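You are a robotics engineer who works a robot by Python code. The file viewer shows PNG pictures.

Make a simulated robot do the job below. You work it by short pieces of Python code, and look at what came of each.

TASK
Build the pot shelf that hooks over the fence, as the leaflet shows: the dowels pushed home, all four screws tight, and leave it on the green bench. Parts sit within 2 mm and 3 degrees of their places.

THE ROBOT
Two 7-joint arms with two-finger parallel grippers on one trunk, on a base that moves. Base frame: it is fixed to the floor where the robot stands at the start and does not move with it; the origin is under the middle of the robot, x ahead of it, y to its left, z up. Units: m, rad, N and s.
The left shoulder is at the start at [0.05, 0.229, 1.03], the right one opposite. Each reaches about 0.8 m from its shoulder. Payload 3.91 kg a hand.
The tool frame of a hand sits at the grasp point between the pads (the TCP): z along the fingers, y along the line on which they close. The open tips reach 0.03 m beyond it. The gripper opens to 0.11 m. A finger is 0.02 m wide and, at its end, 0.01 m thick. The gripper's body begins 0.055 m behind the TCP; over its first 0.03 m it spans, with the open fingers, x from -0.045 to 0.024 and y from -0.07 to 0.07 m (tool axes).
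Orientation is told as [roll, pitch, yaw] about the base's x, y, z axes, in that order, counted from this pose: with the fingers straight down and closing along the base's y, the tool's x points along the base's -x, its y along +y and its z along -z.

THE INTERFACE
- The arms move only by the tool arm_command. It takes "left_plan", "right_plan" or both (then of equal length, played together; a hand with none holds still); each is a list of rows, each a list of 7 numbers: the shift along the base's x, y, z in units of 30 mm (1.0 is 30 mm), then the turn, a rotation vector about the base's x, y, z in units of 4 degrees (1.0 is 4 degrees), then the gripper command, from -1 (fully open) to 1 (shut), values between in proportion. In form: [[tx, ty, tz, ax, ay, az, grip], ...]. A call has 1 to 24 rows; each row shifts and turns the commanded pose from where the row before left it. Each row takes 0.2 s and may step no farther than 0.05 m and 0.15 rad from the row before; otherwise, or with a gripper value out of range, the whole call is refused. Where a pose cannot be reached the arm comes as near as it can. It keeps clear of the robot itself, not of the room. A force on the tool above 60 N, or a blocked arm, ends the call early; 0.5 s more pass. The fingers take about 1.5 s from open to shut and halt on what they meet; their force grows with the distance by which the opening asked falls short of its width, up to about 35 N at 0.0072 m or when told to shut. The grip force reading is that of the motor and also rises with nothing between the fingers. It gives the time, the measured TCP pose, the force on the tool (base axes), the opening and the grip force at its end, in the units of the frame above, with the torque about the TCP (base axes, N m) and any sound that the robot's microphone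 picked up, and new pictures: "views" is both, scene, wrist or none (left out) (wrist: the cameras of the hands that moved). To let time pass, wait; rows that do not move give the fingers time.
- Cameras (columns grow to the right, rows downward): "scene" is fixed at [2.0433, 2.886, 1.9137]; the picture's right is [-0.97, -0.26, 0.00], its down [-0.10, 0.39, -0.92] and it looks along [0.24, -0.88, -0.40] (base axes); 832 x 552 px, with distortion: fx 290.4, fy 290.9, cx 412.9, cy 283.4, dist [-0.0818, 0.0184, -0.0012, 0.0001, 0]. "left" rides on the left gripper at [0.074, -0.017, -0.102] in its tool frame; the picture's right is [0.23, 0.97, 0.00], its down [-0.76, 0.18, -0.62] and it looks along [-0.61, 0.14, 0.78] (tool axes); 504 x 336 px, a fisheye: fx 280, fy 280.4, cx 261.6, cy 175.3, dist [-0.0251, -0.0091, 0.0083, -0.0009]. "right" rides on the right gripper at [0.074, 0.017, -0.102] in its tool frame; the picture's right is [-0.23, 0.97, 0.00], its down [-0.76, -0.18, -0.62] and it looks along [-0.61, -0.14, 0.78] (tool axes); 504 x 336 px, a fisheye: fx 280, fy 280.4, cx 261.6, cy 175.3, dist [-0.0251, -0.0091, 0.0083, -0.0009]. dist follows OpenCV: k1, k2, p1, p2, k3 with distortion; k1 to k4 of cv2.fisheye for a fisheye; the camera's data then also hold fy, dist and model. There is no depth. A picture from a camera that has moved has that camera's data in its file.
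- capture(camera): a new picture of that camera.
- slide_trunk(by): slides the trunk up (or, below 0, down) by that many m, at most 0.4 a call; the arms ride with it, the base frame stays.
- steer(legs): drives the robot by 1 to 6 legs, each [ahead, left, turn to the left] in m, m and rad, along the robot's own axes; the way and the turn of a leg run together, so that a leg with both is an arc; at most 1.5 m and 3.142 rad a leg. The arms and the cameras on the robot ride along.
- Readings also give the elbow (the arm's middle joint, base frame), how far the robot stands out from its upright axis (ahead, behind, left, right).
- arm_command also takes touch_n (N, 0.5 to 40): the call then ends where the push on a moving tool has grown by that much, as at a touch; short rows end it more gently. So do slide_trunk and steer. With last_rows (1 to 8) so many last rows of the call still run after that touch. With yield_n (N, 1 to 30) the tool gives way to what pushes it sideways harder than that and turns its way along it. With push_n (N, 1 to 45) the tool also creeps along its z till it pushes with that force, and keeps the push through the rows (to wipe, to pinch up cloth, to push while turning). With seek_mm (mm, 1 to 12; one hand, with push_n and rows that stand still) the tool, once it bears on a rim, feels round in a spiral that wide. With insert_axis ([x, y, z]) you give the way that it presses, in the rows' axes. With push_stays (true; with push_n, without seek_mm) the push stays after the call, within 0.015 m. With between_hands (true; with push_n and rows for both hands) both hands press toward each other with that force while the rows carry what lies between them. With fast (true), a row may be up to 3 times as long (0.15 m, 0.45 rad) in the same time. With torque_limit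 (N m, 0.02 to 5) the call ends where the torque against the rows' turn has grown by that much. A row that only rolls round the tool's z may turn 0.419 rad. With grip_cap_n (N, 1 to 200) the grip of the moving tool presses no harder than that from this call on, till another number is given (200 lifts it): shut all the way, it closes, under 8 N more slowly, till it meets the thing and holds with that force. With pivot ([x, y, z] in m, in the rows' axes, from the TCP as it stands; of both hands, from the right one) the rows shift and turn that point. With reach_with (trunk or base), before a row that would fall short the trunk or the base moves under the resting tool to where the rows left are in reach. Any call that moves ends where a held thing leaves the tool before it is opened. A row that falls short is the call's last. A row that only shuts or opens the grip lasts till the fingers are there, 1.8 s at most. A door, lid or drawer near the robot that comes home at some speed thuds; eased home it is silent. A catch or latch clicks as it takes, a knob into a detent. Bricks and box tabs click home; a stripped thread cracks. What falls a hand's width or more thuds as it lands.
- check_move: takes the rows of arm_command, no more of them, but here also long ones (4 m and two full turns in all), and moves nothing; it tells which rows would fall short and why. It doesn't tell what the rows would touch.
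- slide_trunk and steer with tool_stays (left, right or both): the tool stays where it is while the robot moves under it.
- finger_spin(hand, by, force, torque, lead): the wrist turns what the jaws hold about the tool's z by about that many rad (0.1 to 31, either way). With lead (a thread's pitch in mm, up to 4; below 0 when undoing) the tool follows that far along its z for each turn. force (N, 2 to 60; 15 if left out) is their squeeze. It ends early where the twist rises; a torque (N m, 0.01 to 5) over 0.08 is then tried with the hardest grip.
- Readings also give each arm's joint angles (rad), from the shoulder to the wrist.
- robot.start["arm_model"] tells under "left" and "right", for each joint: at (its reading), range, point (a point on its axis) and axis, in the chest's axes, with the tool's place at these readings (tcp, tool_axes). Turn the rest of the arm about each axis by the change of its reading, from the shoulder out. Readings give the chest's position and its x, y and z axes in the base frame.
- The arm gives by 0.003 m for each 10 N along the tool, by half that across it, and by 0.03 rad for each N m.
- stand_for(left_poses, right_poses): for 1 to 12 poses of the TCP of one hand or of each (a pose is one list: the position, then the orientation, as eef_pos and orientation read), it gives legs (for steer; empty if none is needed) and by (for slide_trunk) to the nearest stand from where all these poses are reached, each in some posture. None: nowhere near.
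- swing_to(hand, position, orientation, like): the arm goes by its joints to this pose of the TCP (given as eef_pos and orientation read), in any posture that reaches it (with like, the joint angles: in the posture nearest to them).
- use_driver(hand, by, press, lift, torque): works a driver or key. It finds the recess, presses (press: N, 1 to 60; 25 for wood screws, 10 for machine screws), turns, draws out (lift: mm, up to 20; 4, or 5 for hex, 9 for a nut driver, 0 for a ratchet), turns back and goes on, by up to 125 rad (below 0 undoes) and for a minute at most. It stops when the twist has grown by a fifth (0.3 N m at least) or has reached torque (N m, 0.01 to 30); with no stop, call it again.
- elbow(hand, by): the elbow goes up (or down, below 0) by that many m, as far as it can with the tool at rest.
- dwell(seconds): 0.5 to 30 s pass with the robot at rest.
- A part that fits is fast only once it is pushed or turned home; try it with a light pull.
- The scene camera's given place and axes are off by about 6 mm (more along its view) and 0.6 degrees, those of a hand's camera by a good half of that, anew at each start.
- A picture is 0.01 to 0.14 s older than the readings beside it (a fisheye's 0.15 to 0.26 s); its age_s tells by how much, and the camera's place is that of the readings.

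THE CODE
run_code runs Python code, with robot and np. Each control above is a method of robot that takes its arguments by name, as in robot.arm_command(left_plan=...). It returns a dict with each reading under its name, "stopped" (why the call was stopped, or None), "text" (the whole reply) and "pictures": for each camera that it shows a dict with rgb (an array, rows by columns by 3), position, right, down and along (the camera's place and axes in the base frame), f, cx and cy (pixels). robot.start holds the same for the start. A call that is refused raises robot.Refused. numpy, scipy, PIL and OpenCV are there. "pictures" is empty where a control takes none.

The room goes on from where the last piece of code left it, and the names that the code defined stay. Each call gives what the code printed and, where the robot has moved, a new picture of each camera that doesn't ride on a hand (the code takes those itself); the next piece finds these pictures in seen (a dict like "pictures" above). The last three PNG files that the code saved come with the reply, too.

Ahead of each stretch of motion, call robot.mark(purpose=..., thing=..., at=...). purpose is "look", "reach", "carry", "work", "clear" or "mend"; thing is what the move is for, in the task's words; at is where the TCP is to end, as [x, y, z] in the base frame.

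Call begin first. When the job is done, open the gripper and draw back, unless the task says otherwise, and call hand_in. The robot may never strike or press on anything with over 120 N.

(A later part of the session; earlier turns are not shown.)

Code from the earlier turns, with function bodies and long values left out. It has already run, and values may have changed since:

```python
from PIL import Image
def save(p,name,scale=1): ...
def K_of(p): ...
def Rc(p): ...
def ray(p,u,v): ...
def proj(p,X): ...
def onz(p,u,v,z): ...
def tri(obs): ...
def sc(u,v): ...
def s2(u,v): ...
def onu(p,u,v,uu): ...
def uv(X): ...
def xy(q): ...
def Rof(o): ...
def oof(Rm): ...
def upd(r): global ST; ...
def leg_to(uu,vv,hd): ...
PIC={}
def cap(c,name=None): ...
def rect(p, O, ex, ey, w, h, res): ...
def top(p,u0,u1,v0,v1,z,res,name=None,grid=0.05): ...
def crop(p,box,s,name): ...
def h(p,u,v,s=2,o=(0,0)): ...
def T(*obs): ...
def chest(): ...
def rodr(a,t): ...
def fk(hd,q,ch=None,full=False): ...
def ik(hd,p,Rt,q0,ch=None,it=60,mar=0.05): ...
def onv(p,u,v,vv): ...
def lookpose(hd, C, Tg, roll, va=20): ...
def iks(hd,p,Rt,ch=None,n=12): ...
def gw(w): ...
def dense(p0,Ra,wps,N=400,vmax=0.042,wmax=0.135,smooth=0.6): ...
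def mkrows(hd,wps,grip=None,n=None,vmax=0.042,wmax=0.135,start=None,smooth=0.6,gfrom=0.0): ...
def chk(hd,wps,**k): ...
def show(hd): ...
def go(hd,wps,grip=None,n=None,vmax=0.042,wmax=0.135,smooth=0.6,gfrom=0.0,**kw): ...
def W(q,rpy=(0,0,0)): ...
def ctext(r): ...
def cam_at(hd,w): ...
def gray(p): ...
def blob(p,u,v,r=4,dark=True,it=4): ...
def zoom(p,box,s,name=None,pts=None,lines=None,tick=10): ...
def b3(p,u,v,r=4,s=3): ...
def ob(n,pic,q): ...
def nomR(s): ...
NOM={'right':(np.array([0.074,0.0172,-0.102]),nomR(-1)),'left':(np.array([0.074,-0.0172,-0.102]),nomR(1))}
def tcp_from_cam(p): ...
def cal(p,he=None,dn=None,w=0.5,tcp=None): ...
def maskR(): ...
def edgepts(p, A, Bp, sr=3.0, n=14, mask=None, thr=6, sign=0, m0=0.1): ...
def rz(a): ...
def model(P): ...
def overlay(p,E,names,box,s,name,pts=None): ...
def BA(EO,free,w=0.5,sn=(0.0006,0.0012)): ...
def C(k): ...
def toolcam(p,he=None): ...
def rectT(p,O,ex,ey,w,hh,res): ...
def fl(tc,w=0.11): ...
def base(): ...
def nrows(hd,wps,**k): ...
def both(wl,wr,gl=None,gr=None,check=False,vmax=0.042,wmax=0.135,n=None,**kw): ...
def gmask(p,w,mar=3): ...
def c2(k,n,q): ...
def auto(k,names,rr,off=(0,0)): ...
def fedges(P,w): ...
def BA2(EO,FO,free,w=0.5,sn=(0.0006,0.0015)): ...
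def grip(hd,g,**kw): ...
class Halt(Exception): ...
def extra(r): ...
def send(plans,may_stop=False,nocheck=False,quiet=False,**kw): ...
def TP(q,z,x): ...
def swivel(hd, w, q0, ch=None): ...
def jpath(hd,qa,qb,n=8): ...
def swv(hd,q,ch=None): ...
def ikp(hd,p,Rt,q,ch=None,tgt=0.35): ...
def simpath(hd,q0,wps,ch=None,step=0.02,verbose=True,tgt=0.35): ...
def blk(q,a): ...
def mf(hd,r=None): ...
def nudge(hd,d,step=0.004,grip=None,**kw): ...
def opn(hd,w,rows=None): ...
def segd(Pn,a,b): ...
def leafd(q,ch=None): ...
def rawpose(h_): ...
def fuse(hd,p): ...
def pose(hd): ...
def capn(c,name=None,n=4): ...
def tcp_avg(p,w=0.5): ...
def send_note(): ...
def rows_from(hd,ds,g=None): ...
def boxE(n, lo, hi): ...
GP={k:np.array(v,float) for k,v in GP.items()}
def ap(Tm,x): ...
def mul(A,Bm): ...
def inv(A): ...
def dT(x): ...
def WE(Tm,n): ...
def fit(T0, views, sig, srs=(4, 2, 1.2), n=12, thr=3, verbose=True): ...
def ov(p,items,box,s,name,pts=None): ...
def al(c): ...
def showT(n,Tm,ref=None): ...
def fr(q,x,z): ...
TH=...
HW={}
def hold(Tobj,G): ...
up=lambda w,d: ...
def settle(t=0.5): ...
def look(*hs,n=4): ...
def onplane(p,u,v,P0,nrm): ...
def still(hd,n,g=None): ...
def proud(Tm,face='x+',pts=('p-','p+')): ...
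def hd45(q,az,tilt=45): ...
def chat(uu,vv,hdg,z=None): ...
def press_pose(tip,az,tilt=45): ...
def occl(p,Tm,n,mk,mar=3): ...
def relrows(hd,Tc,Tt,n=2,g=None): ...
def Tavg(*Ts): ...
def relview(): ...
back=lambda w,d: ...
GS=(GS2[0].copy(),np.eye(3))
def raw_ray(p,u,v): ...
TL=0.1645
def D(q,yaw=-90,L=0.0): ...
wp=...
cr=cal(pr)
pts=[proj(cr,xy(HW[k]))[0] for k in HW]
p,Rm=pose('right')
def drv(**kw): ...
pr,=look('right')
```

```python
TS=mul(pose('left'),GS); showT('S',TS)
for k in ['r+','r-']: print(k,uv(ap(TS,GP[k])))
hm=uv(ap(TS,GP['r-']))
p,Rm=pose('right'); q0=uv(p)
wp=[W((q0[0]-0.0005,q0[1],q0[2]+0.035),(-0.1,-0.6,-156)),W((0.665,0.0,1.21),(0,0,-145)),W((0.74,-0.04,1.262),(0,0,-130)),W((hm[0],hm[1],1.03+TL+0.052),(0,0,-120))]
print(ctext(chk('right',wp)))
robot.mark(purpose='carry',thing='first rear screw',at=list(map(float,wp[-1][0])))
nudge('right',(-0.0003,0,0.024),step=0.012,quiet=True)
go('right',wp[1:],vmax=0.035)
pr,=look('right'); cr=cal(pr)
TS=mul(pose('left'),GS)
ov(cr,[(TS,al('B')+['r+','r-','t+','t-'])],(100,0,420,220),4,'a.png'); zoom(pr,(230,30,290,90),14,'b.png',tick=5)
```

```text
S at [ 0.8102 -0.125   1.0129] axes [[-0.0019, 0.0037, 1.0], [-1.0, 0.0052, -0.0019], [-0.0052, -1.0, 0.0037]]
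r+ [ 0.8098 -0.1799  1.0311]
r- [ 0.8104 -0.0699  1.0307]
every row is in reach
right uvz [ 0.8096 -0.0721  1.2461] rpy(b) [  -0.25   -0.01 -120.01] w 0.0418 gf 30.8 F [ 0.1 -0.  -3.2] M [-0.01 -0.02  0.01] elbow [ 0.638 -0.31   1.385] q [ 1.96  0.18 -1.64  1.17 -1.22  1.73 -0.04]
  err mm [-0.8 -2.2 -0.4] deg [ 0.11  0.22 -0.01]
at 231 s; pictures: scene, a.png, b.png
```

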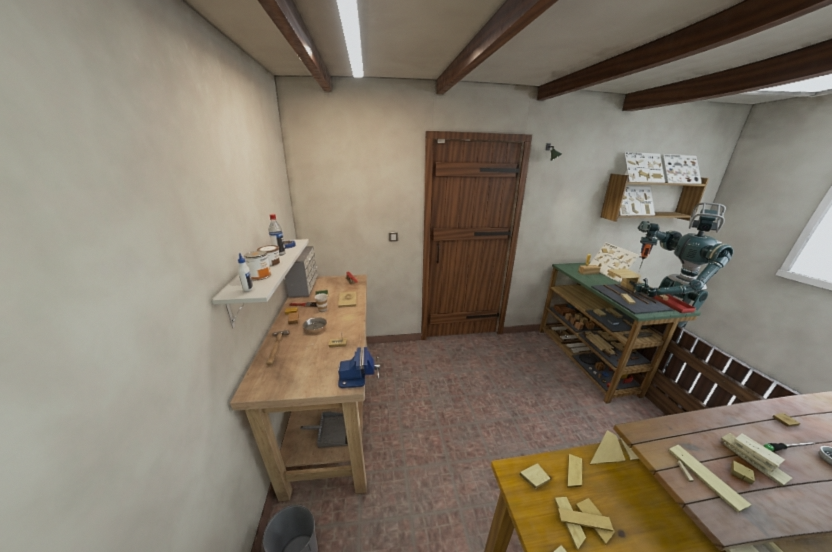

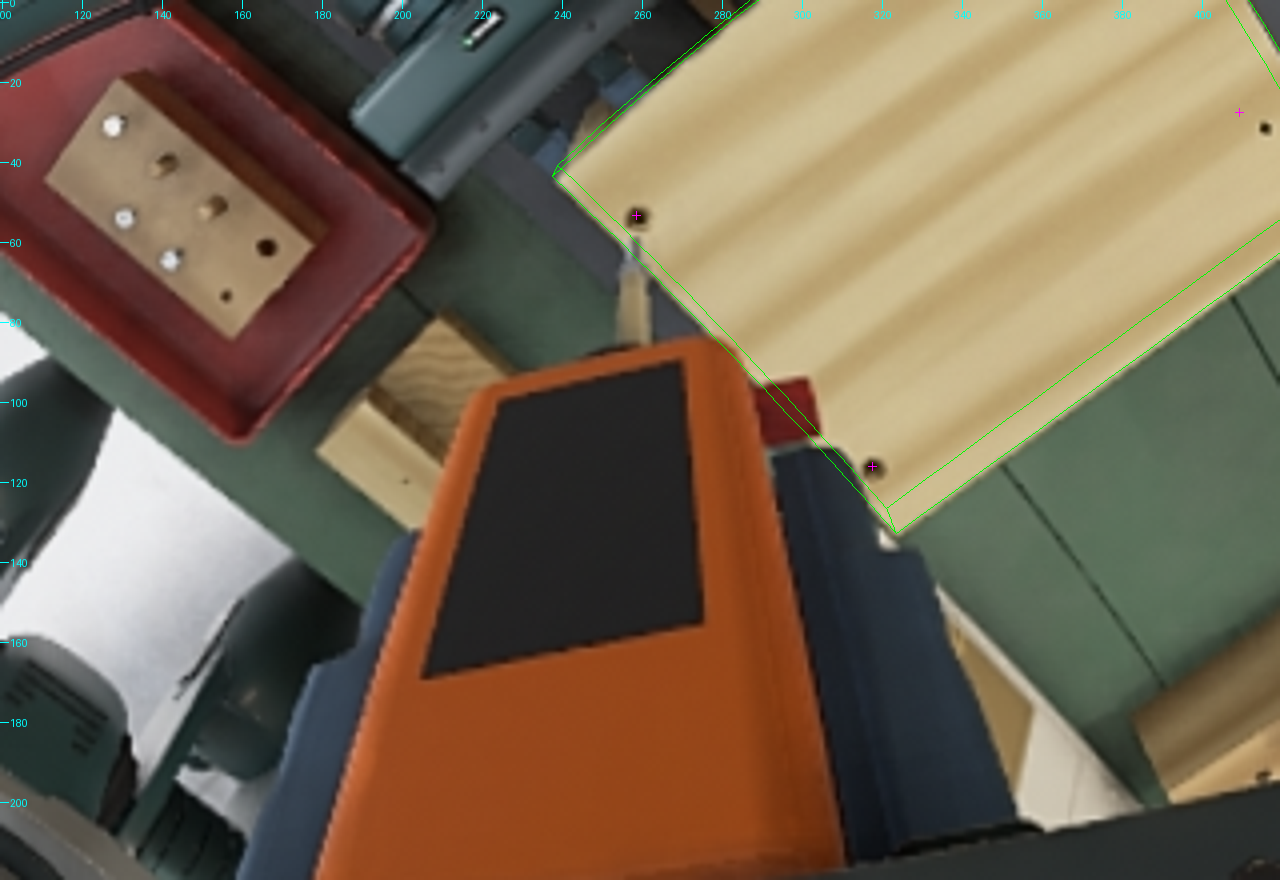

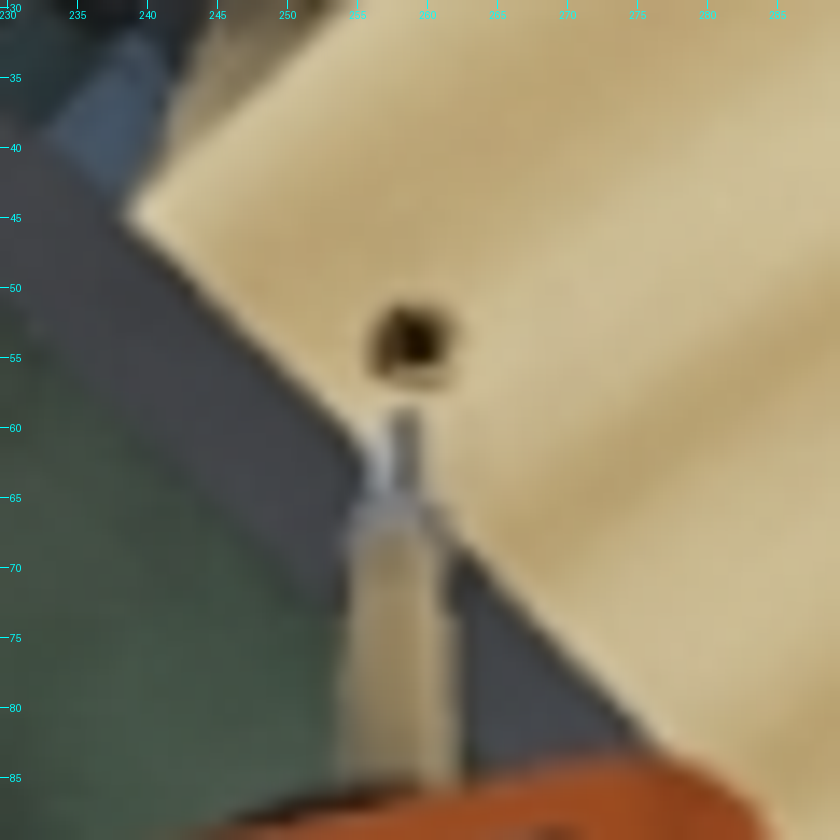

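```python
tc=toolcam(pr); p,Rm=pose('right')
for z in [0.19,0.195,0.2,0.205]: print(z,onz(tc,257.8,58.5,z).round(4), proj(tc,[0,0,z]).round(1))
h1=blob(pr,258.9,54,3.5); h2=blob(pr,317.7,116.3,3.5); print(h1,h2)
TS2=fit(TS,[(cr,['Bx+y+','Bx+z+','Bx+z-','Bx+y-'],{'r-':(258.9,54.0),'r+':h2},None)],[.001,.002,.002,.02,.005,.005]); showT('d',TS2,TS)
for k in ['r-','r+']: print(uv(ap(TS2,GP[k])), (Rm.T@(ap(TS2,GP[k])-p)).round(4))
print(uv(onz(cr,258.9,54.0,1.0307)),uv(onz(cr,*h2,1.031)))
cs=[(223.5,100.3),(270.0,89.5),(275.5,155.3),(204.8,169.3)]
for (a,b) in [(0,1),(3,2)]:
    A=onz(tc,*cs[a],0.0);Bb=onz(tc,*cs[b],0.0); d=Bb-A; print(np.degrees(np.arctan2(d[0],d[1])))
show('right')
```

```text
0.19 [0.0027 0.0001 0.19  ] [[258.3  60.8]]
0.195 [ 0.0015 -0.0003  0.195 ] [[258.4  59.7]]
0.2 [ 0.0002 -0.0006  0.2   ] [[258.4  58.6]]
0.205 [-0.001  -0.0009  0.205 ] [[258.4  57.5]]
(258.7682811033471, 54.007901939529056) (317.90795987836964, 116.84817993801302)
fit d mm [-0.    0.46  0.92] deg [-0.18  0.05 -0.05] sd [0.67 0.22 0.32] [0.17 0.27 0.23] {(0, 'r-'): (0.09, -0.02), (0, 'r+'): (-0.15, 0.1), (0, 'Bx+y+'): (0.1, 0.45, 7), (0, 'Bx+z+'): (0.11, 0.04, 12), (0, 'Bx+z-'): (-0.17, 0.41, 4), (0, 'Bx+y-'): (-0.26, 0.02, 5)}
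d mm [-0.    0.46  0.92] deg [-0.18  0.05 -0.05]
[ 0.8102 -0.0708  1.0306] [0.0015 0.0009 0.2156]
[ 0.8094 -0.1808  1.0312] [-0.094   0.0555  0.2148]
[ 0.8101 -0.0707  1.0307] [ 0.8096 -0.1809  1.031 ]
0.3606120969924301
0.07429718985865771
right uvz [ 0.8094 -0.0721  1.2462] rpy(b) [  -0.25   -0.01 -120.14] w 0.0418 gf 30.6 F [-0.4 -0.3 -2.6] M [ 0.02 -0.01 -0.02] elbow [ 0.638 -0.31   1.385] q [ 1.96  0.19 -1.64  1.17 -1.22  1.73 -0.04]
at 231 s; pictures: none, as the robot has not moved
```

```python
d=uv(Rm@np.array([0.0012,0.0012,0.0095])); print(d)
robot.mark(purpose='work',thing='first rear screw',at=list(map(float,p+Rm@np.array([0.0012,0.0012,0.05]))))
nudge('right',d,step=0.005)
r=drv(by=120,press=25,lift=15)
print({k:r[k] for k in r if k not in robot.start and k!='text'})
pr,=look('right'); cr=cal(pr)
TS=mul(pose('left'),GS)
ov(cr,[(TS,al('B')+['r+','r-'])],(100,0,420,220),4,'a.png'); zoom(pr,(230,30,290,90),14,'b.png',tick=5)
```

```text
[ 0.0016  0.0005 -0.0095]
right uvz [ 0.8123 -0.0697  1.2372] rpy(b) [  -0.26   -0.   -120.09] w 0.0418 gf 30.3 F [ 0.3 -0.6 -3.1] M [ 0.    0.03 -0.02] elbow [ 0.634 -0.309  1.379] q [ 1.94  0.18 -1.64  1.17 -1.23  1.71 -0.04]
stopped: the driver has come to a stand: the screw is home, or wants a harder push
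['turned: 0.0']
right uvz [ 0.8124 -0.069   1.1946] rpy(b) [  -0.2    -0.96 -118.59] w 0.0418 gf 30.9 F [-0.5  0.  -3.4] M [-0.   -0.03 -0.01] elbow [ 0.645 -0.313  1.36 ] q [ 1.87  0.2  -1.66  1.22 -1.28  1.66 -0.04]
left uvz [ 0.8099 -0.0824  0.9429] rpy(b) [ 117.73   89.75 -152.54] w 0.0178 gf 34.8 F [-1.3  0.  -1.6] M [-0.1   0.3  -0.16] elbow [0.556 0.234 1.044] q [ 0.72  0.2  -0.95  0.85 -0.7   1.1  -1.9 ]
{'turned': 0.0}
at 259 s; pictures: scene, a.png, b.png
```

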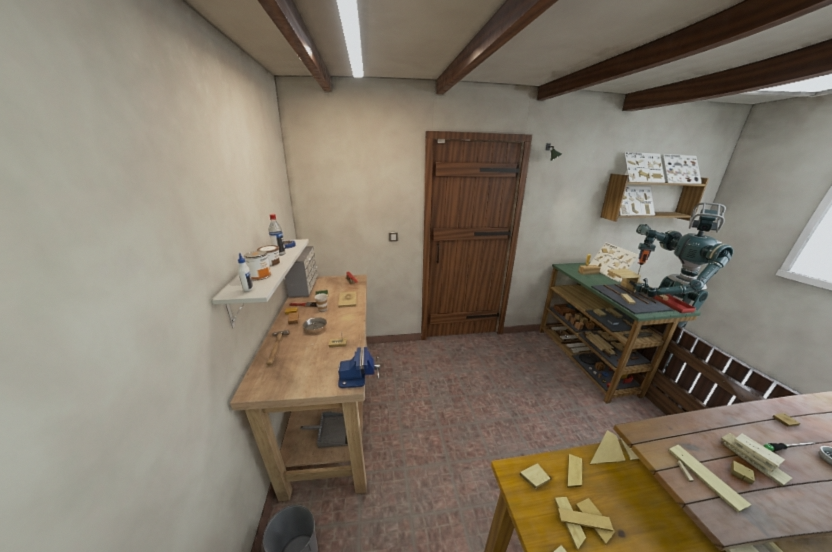

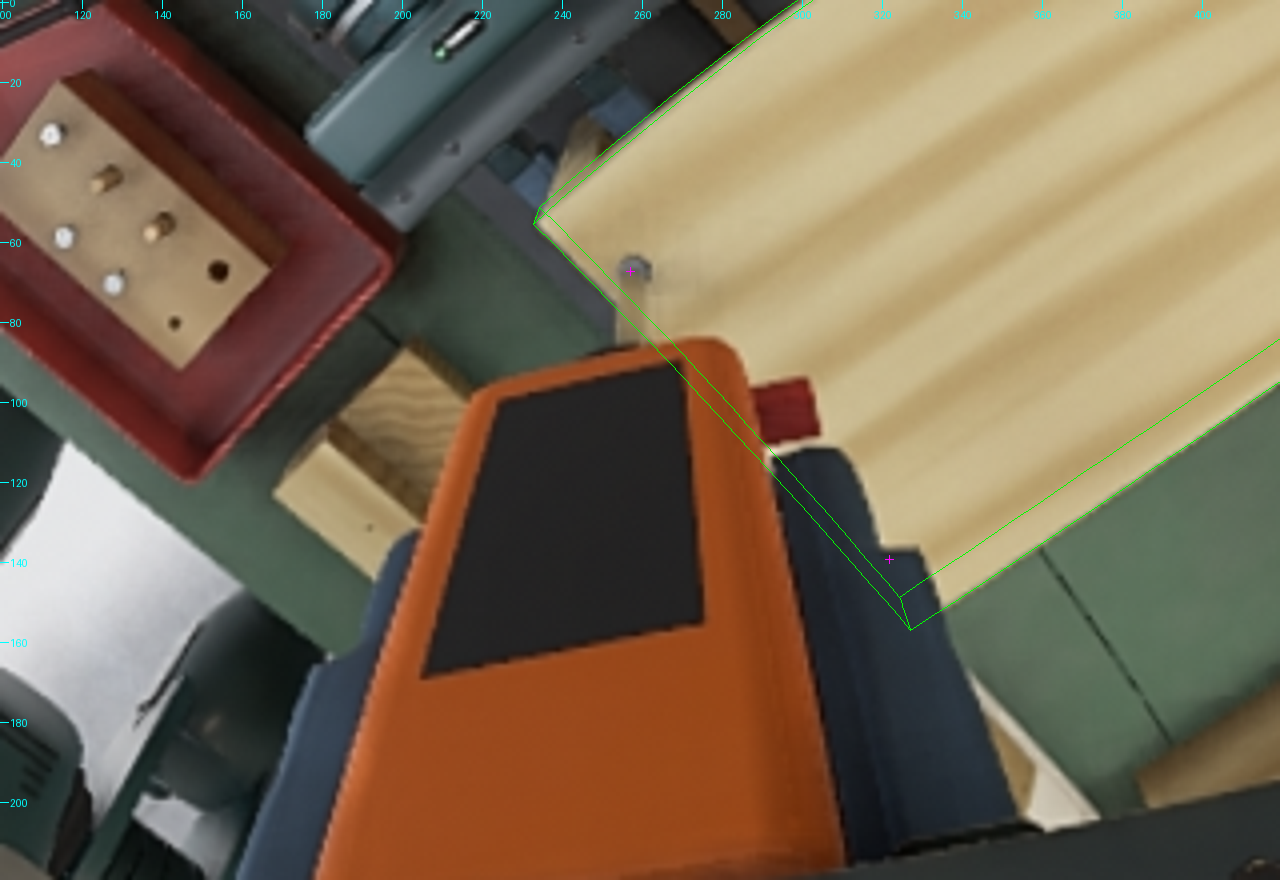

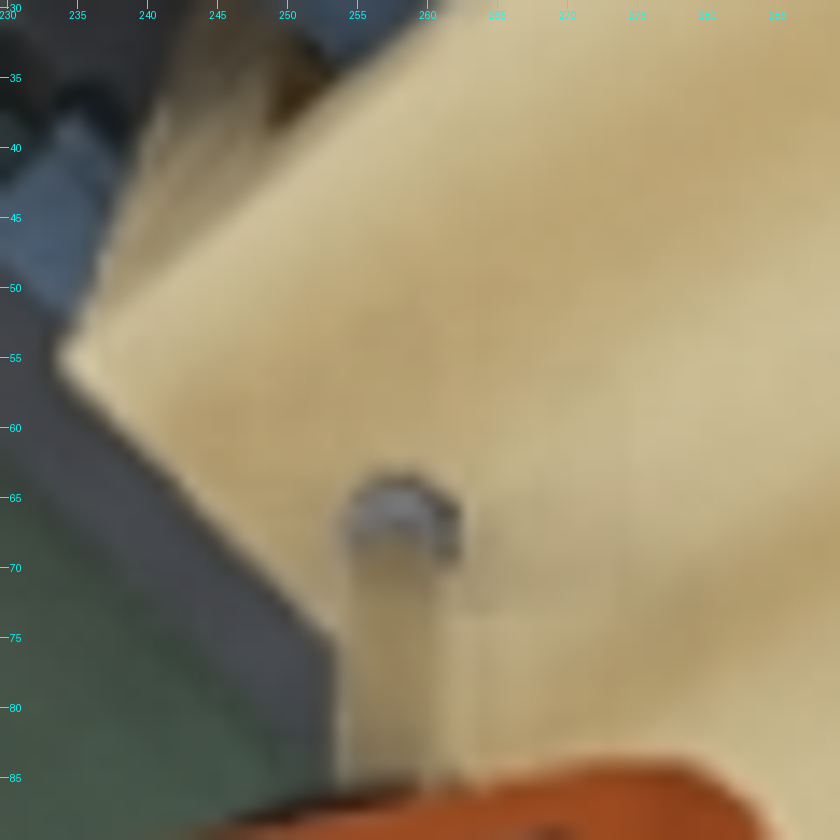

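```python
p,Rm=pose('right'); q0=uv(p)
S2=np.array([0.6402,0.0420,0.9055])
wp=[W((q0[0],q0[1],q0[2]+0.03),(0,0,-118)),W((0.74,-0.025,1.225),(0,0,-110)),W((0.66,0.032,1.16),(0,0,-100)),D((S2[0],S2[1],0.921),-95)]
robot.mark(purpose='reach',thing='second rear screw, with the driver',at=list(map(float,wp[-1][0])))
go('right',wp,vmax=0.035)
pr,=look('right'); cr=cal(pr); TS=mul(pose('left'),GS)
zoom(pr,(230,25,290,85),14,'a.png',tick=5,pts=[proj(cr,xy(S2))[0]])
q=proj(cr,ap(TS,GP['r-']))[0]; print(q)
x,y=int(q[0]),int(q[1]); zoom(pr,(x-25,y-25,min(504,x+25),y+25),16,'b.png',tick=5,pts=[q]); save(pr,'r.png',2)
```

```text
right uvz [0.6414 0.0431 1.0843] rpy(b) [ -0.33  -0.13 -94.84] w 0.0418 gf 30.1 F [ 0.3 -0.5 -2.9] M [ 0.01 -0.05 -0.01] elbow [ 0.655 -0.249  1.32 ] q [ 1.74  0.   -1.71  1.7  -1.41  1.41  0.19]
  err mm [ 1.2  1.1 -1.2] deg [-0.11  0.34  0.16]
[469.1283 182.6653]
at 262 s; pictures: scene, a.png, b.png, r.png
```

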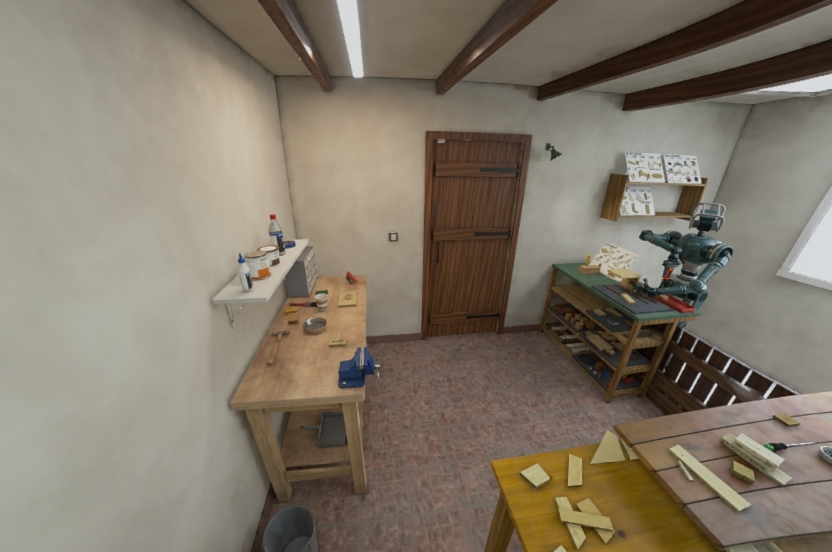

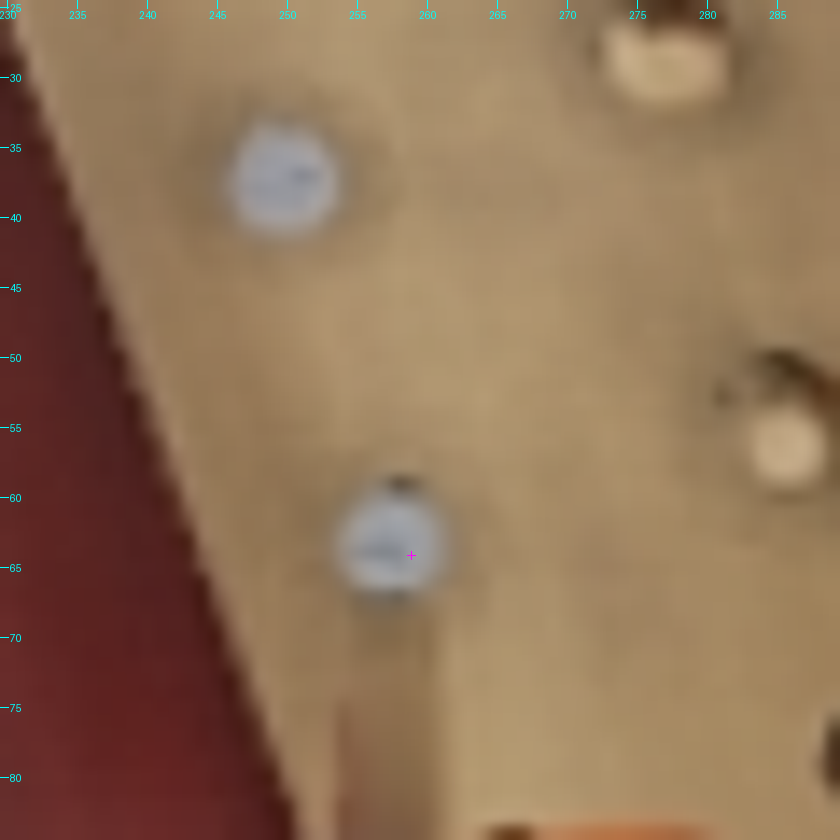

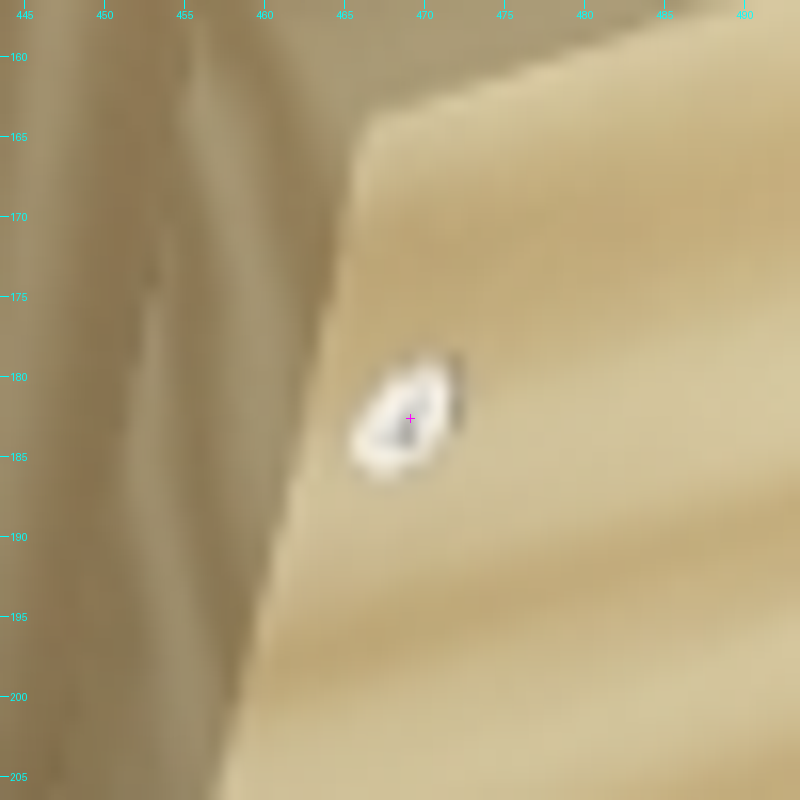

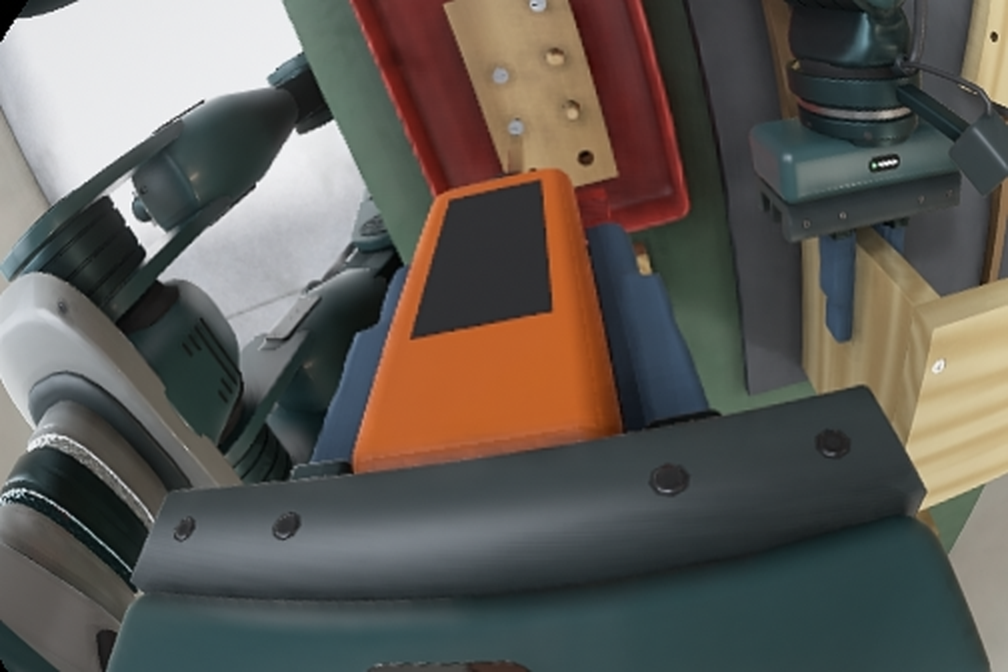

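```python
TIPT=np.array([0.0,-0.0004,TL])
def aim(px,z,gap,tip=TIPT):
    p,Rm=pose('right'); X=onz(cal(pr),*px,z); t=p+Rm@tip
    d=X-t; d=d-Rm[:,2]*gap if False else d+np.array([0,0,gap])
    print('target',uv(X).round(4),'tip',uv(t).round(4),'move',uv(d).round(4)); return uv(d)
d=aim((257.3,63.4),0.9055,0.006)
nudge('right',d,step=0.005)
r=drv(by=1.0,press=5,lift=20)
pr,=look('right')
zoom(pr,(215,20,315,110),10,'a.png')
```

```text
target [0.6389 0.0433 0.9055] tip [0.6396 0.0431 0.9205] move [-0.0007  0.0001 -0.009 ]
right uvz [0.6404 0.042  1.0761] rpy(b) [ -0.33  -0.15 -94.91] w 0.0418 gf 30.5 F [ 0.6  0.3 -3.2] M [-0.01 -0.02  0.  ] elbow [ 0.659 -0.253  1.32 ] q [ 1.74  0.   -1.74  1.7  -1.42  1.39  0.2 ]
stopped: None
['turned: 0.0']
right uvz [0.6407 0.0424 1.0873] rpy(b) [  -0.26   -0.16 -160.91] w 0.0418 gf 30.7 F [ 0.2  0.1 -2.2] M [-0.02 -0.01 -0.01] elbow [ 0.655 -0.252  1.337] q [ 1.79  0.   -1.75  1.71 -1.37  1.36  1.34]
left uvz [ 0.8098 -0.0828  0.943 ] rpy(b) [-174.21   89.26  -84.27] w 0.0178 gf 35.0 F [ 1.1 -0.6  2.5] M [ 0.46  0.16 -0.04] elbow [0.557 0.227 1.045] q [ 0.72  0.19 -0.94  0.83 -0.7   1.11 -1.92]
at 306 s; pictures: scene, a.png
```

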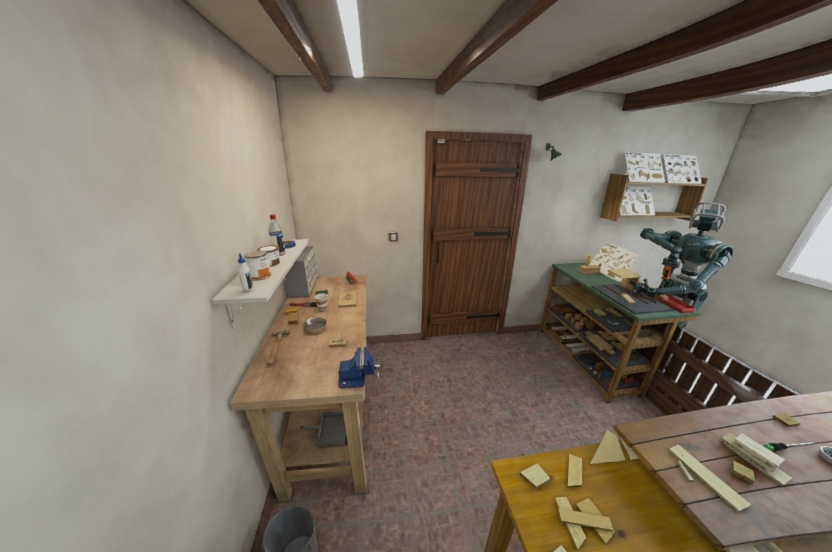

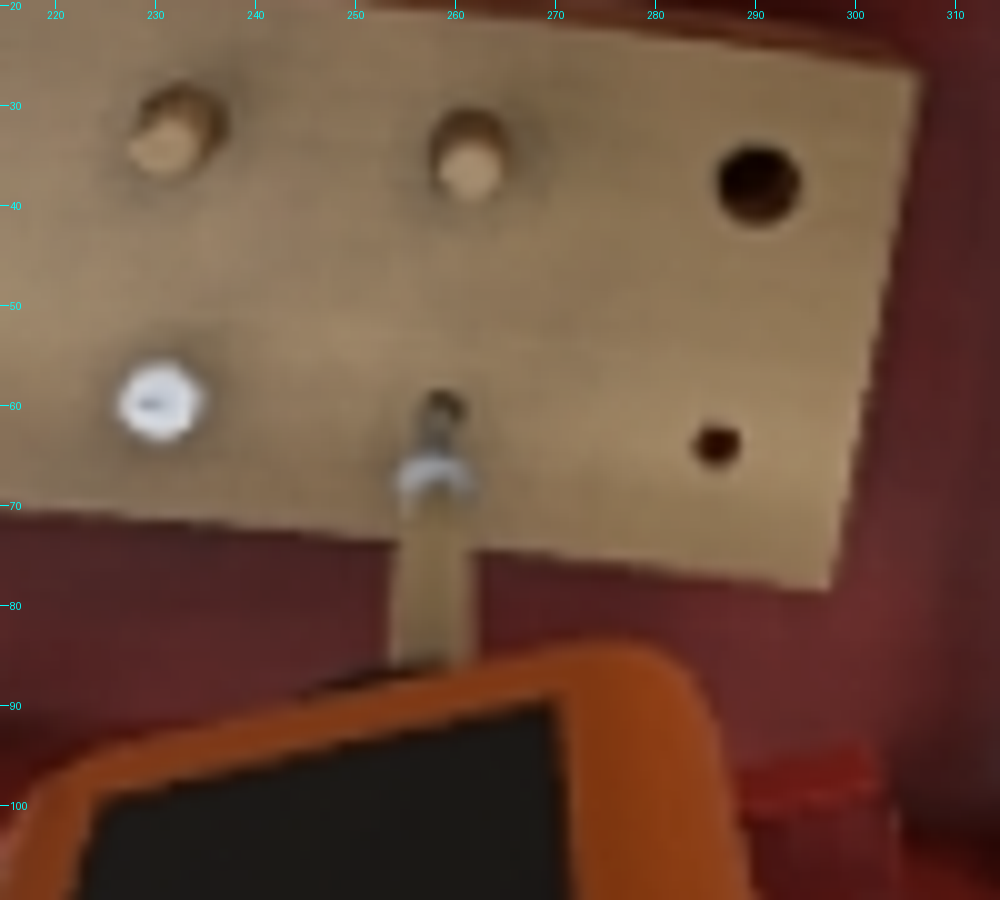

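```python
TS=mul(pose('left'),GS); hp=uv(ap(TS,GP['r+'])); print(hp)
wp=[W((0.66,0.01,1.20),(0,0,-148)),W((0.73,-0.10,1.255),(0,0,-130)),W((hp[0],hp[1]-0.0005,1.03+TL+0.050),(0,0,-115))]
robot.mark(purpose='carry',thing='second rear screw',at=list(map(float,wp[-1][0])))
nudge('right',(0,0,0.024),step=0.012,quiet=True)
go('right',wp,vmax=0.035)
pr,=look('right'); cr=cal(pr)
TS=mul(pose('left'),GS)
ov(cr,[(TS,al('B')+['r+','r-','t+','t-'])],(100,0,420,220),4,'a.png'); zoom(pr,(230,30,290,90),14,'b.png',tick=5)
```

```text
[ 0.8094 -0.18    1.0325]
right uvz [ 0.8075 -0.1788  1.2424] rpy(b) [   0.13   -0.14 -115.1 ] w 0.0418 gf 30.5 F [-0.4  0.8 -2.9] M [-0.03 -0.01  0.01] elbow [ 0.621 -0.399  1.353] q [ 1.88  0.48 -1.51  1.38 -1.34  1.83 -0.2 ]
  err mm [-1.9  1.8 -2.1] deg [-0.18 -0.06 -0.1 ]
at 312 s; pictures: scene, a.png, b.png
```

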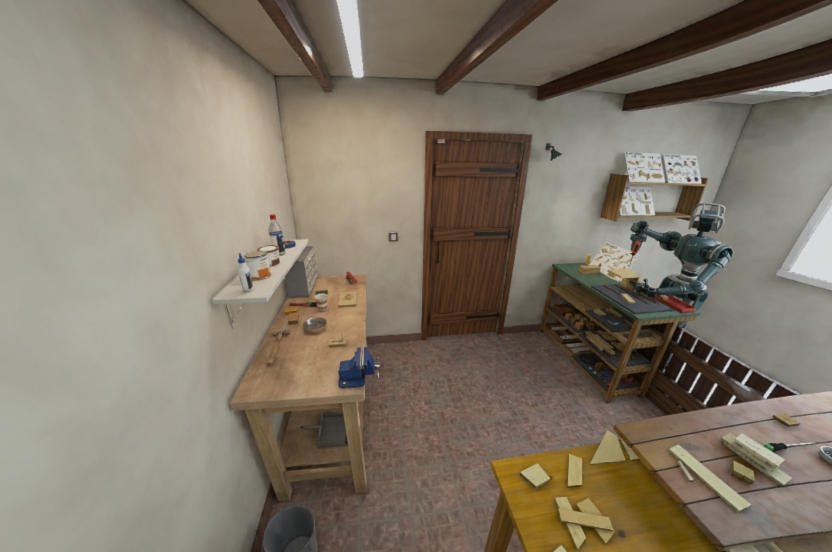

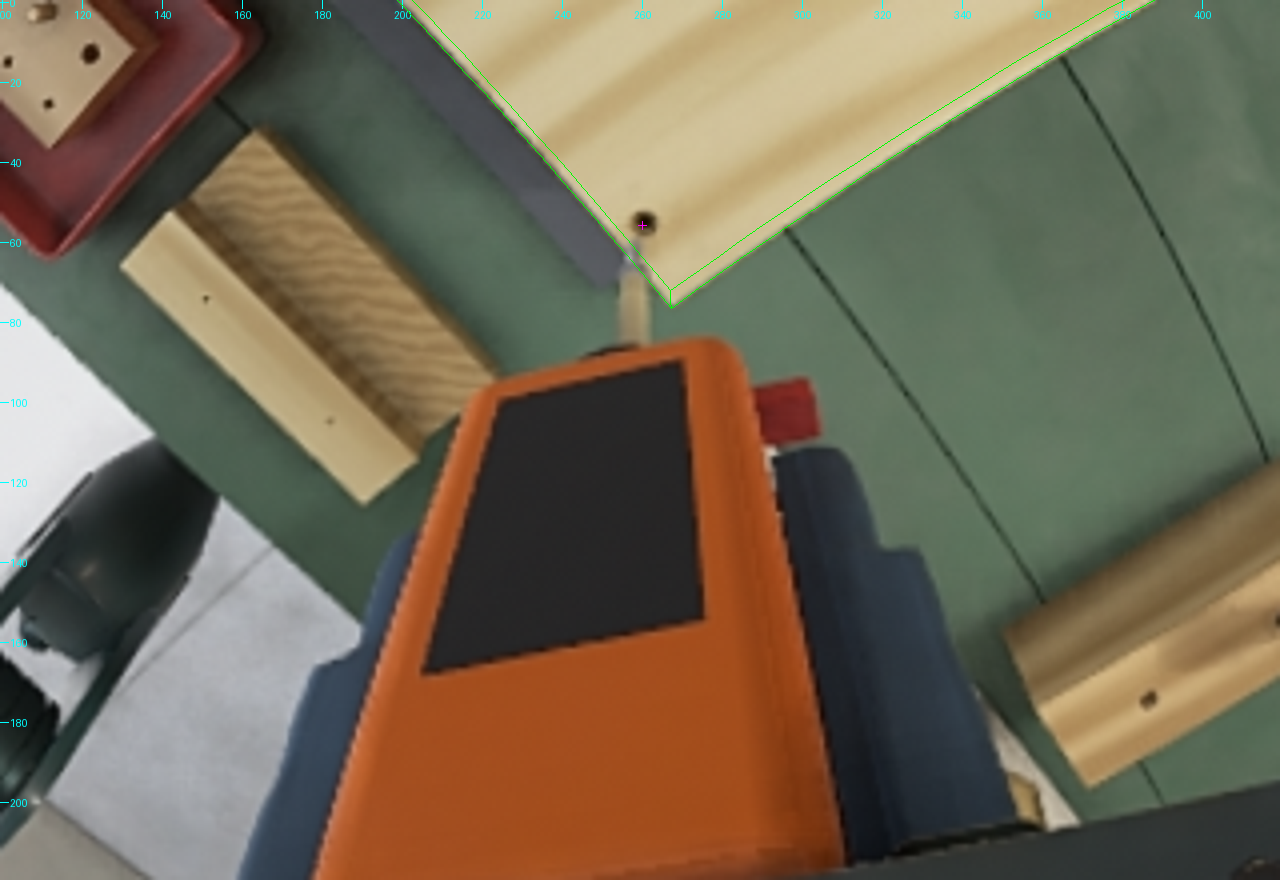

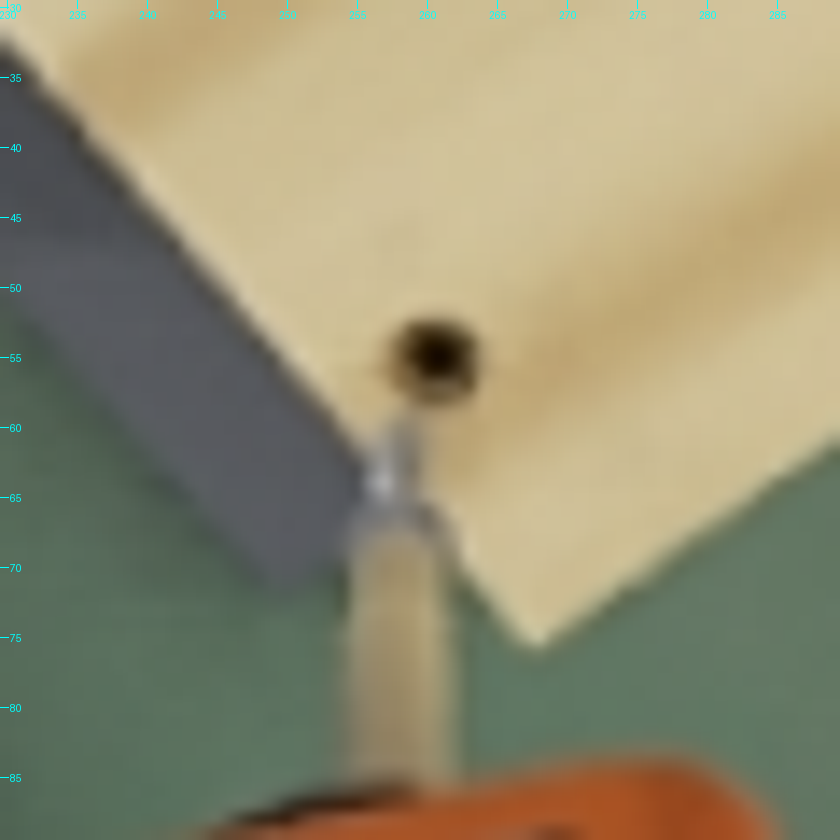

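```python
PH1=pr
SCT=np.array([0.0002,-0.0003,0.199])
d=aim((260.5,55.3),1.0315,0.007,SCT)
p,Rm=pose('right')
robot.mark(purpose='work',thing='second rear screw',at=list(map(float,p+xy(d)+np.array([0,0,-0.042]))))
nudge('right',d,step=0.004)
r=drv(by=120,press=25,lift=15)
pr,=look('right'); cr=cal(pr)
TS=mul(pose('left'),GS)
ov(cr,[(TS,al('B')+['r+','r-']),(TH,al('HP')+['h+','h-'])],(100,0,420,220),4,'a.png'); zoom(pr,(230,30,290,90),14,'b.png',tick=5)
```

```text
target [ 0.8099 -0.1801  1.0315] tip [ 0.8071 -0.1794  1.0428] move [ 0.0028 -0.0007 -0.0043]
right uvz [ 0.8106 -0.1799  1.2381] rpy(b) [   0.02   -0.1  -115.15] w 0.0418 gf 30.7 F [ 0.1 -0.  -2.6] M [-0.03 -0.03 -0.02] elbow [ 0.62  -0.399  1.352] q [ 1.87  0.48 -1.51  1.36 -1.34  1.82 -0.2 ]
stopped: the driver has come to a stand: the screw is home, or wants a harder push
['turned: 0.0']
right uvz [ 0.8106 -0.1803  1.1949] rpy(b) [  -0.18    0.04 -113.56] w 0.0418 gf 30.7 F [-0.4 -0.4 -4.4] M [ 0.   -0.07  0.  ] elbow [ 0.622 -0.409  1.33 ] q [ 1.8   0.52 -1.52  1.44 -1.39  1.75 -0.21]
left uvz [ 0.8097 -0.0828  0.9426] rpy(b) [-176.55   89.21  -86.77] w 0.0178 gf 35.2 F [ 0.8 -0.8 -0.8] M [-0.28  0.17  0.05] elbow [0.558 0.235 1.042] q [ 0.72  0.21 -0.95  0.86 -0.69  1.1  -1.91]
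at 341 s; pictures: scene, a.png, b.png
```

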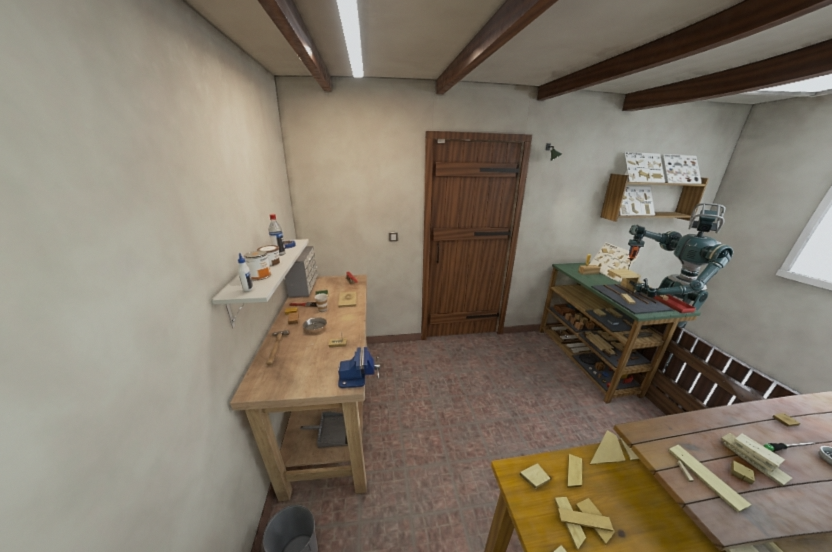

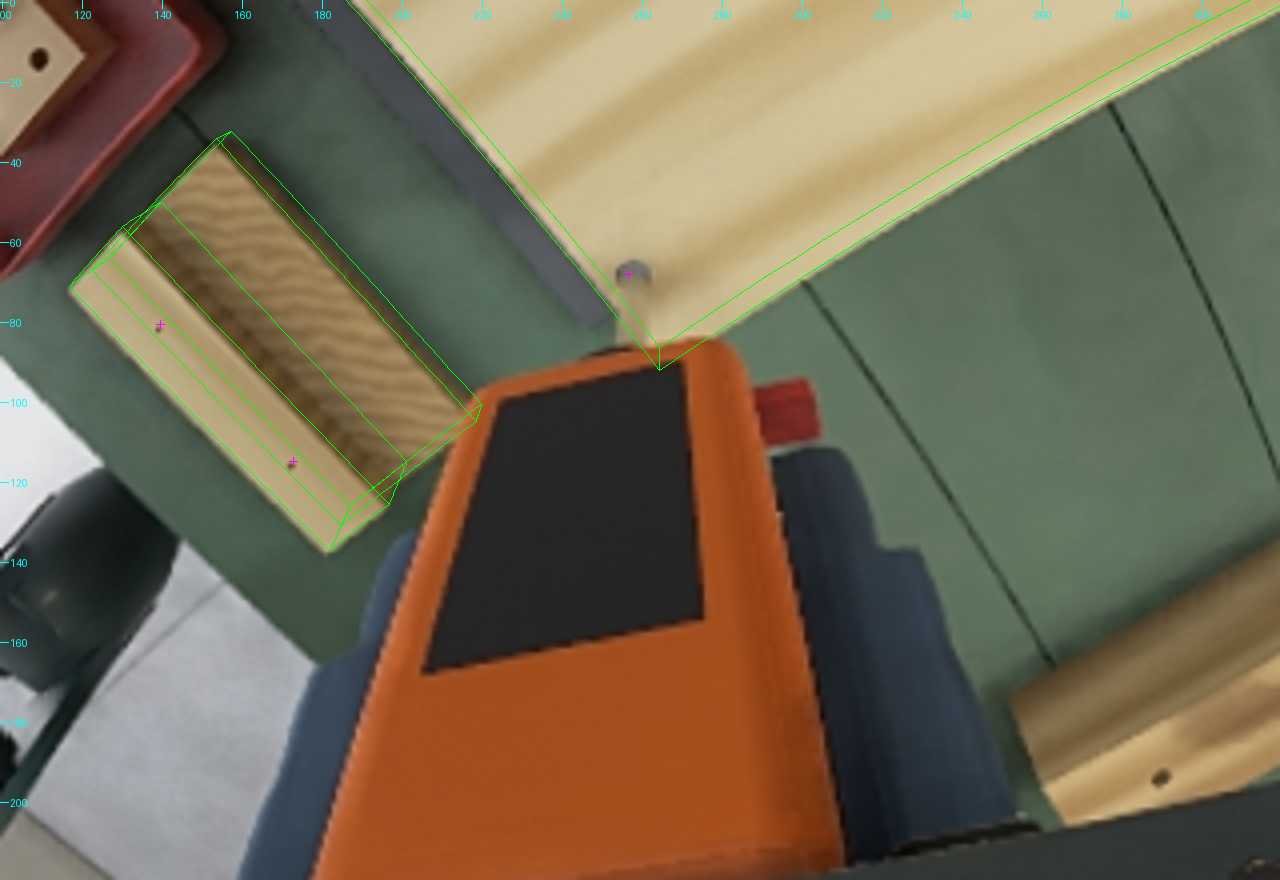

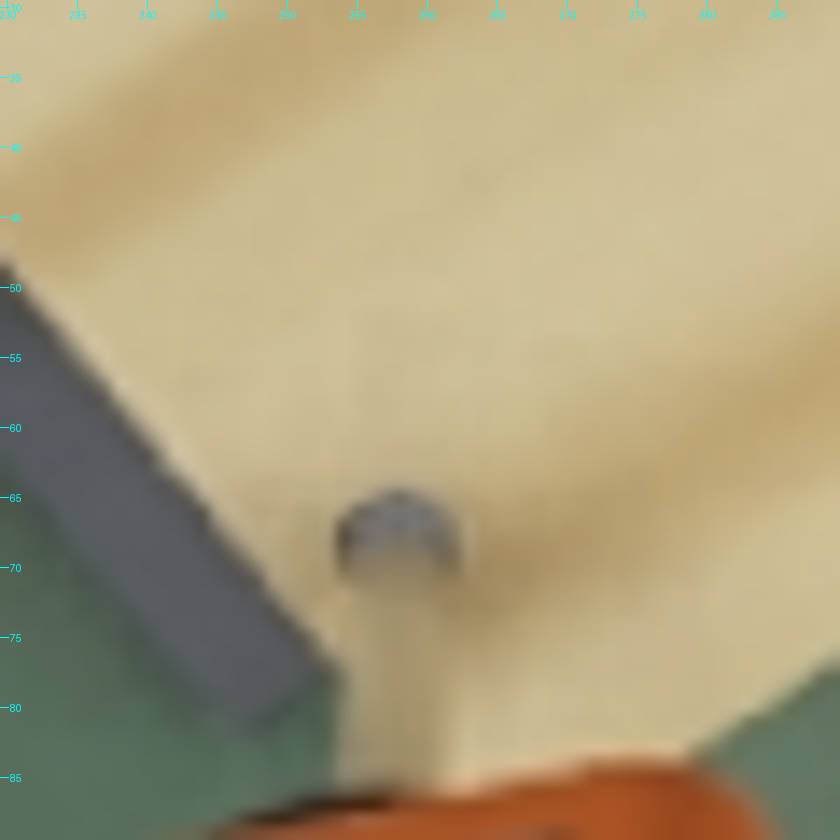

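```python
ks=[k for k in PIC if PIC[k].get('cam')=='right']
print([(k,uv(PIC[k]['fused'][0]).round(2).tolist()) for k in ks[-14:] if 'fused' in PIC[k]])
pL,RL=pose('left')
cpos=pL+RL@np.array([0.074,-0.017,-0.102])
for k in ks[-14:]:
    if 'fused' in PIC[k]: print(k,proj(cal(PIC[k]),cpos).round(0), np.linalg.norm(cpos-cal(PIC[k])['position']).round(3))
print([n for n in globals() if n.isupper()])
```

```text
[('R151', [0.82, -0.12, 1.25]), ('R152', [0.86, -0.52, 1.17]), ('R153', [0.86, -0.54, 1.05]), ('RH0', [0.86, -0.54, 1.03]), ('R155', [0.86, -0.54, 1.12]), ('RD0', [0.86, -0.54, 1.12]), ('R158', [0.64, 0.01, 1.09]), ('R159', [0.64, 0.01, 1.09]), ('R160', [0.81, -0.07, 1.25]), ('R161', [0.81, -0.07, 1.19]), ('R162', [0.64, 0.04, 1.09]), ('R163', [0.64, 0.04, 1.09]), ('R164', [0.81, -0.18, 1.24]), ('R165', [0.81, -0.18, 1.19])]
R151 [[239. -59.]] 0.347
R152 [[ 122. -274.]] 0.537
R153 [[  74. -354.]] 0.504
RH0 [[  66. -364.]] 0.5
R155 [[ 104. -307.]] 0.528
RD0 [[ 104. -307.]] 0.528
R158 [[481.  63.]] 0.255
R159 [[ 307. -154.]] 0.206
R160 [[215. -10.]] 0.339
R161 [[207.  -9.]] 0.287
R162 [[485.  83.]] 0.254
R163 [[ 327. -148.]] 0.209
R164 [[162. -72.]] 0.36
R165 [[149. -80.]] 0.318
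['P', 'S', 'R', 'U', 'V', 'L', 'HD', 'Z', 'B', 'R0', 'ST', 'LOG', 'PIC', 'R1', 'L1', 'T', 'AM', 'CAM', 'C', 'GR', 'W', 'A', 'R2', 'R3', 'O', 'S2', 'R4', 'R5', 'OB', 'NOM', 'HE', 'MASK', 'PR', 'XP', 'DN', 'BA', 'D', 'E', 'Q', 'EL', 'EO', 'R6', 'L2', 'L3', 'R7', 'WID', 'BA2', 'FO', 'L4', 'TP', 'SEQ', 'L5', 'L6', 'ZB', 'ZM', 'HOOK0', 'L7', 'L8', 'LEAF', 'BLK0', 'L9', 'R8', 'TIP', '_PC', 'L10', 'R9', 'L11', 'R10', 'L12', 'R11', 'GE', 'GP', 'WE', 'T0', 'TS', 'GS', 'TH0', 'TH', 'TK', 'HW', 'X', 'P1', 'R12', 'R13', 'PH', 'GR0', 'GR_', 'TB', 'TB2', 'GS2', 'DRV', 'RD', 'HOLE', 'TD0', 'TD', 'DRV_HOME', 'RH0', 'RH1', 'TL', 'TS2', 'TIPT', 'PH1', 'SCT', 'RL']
at 341 s; pictures: none, as the robot has not moved
```

```python
def boxl(p,Tt,c,Rb,h):
    ls=[]
    for i in range(3):
        j,k=(i+1)%3,(i+2)%3
        for a in(-1,1):
            for b in(-1,1):
                e=[]
                for s in np.linspace(-1,1,5):
                    v=np.zeros(3); v[i]=s*h[i]; v[j]=a*h[j]; v[k]=b*h[k]; e.append(ap(Tt,c+Rb@v))
                ls.append(proj(p,np.array(e)))
    return ls
c0,Rn=NOM['left']; TLf=pose('left')
ims=[]
for k,bx in [('R162',(404,20,504,130)),('R158',(404,0,504,110)),('R160',(160,0,260,110))]:
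    p=cal(PIC[k]); ls=boxl(p,TLf,c0-Rn[:,2]*0.012,Rn,(0.015,0.015,0.012))
    ims.append(zoom(p,bx,6,lines=ls,pts=[proj(p,ap(TLf,c0))[0]]))
Wd=Image.new('RGB',(1800,660))
for i,im in enumerate(ims): Wd.paste(im,(600*i,0))
Wd.save('a.png'); print(Rn.round(2))
```

```text
[[ 0.23 -0.76 -0.61]
 [ 0.97  0.18  0.14]
 [ 0.   -0.62  0.78]]
at 341 s; pictures: a.png
```

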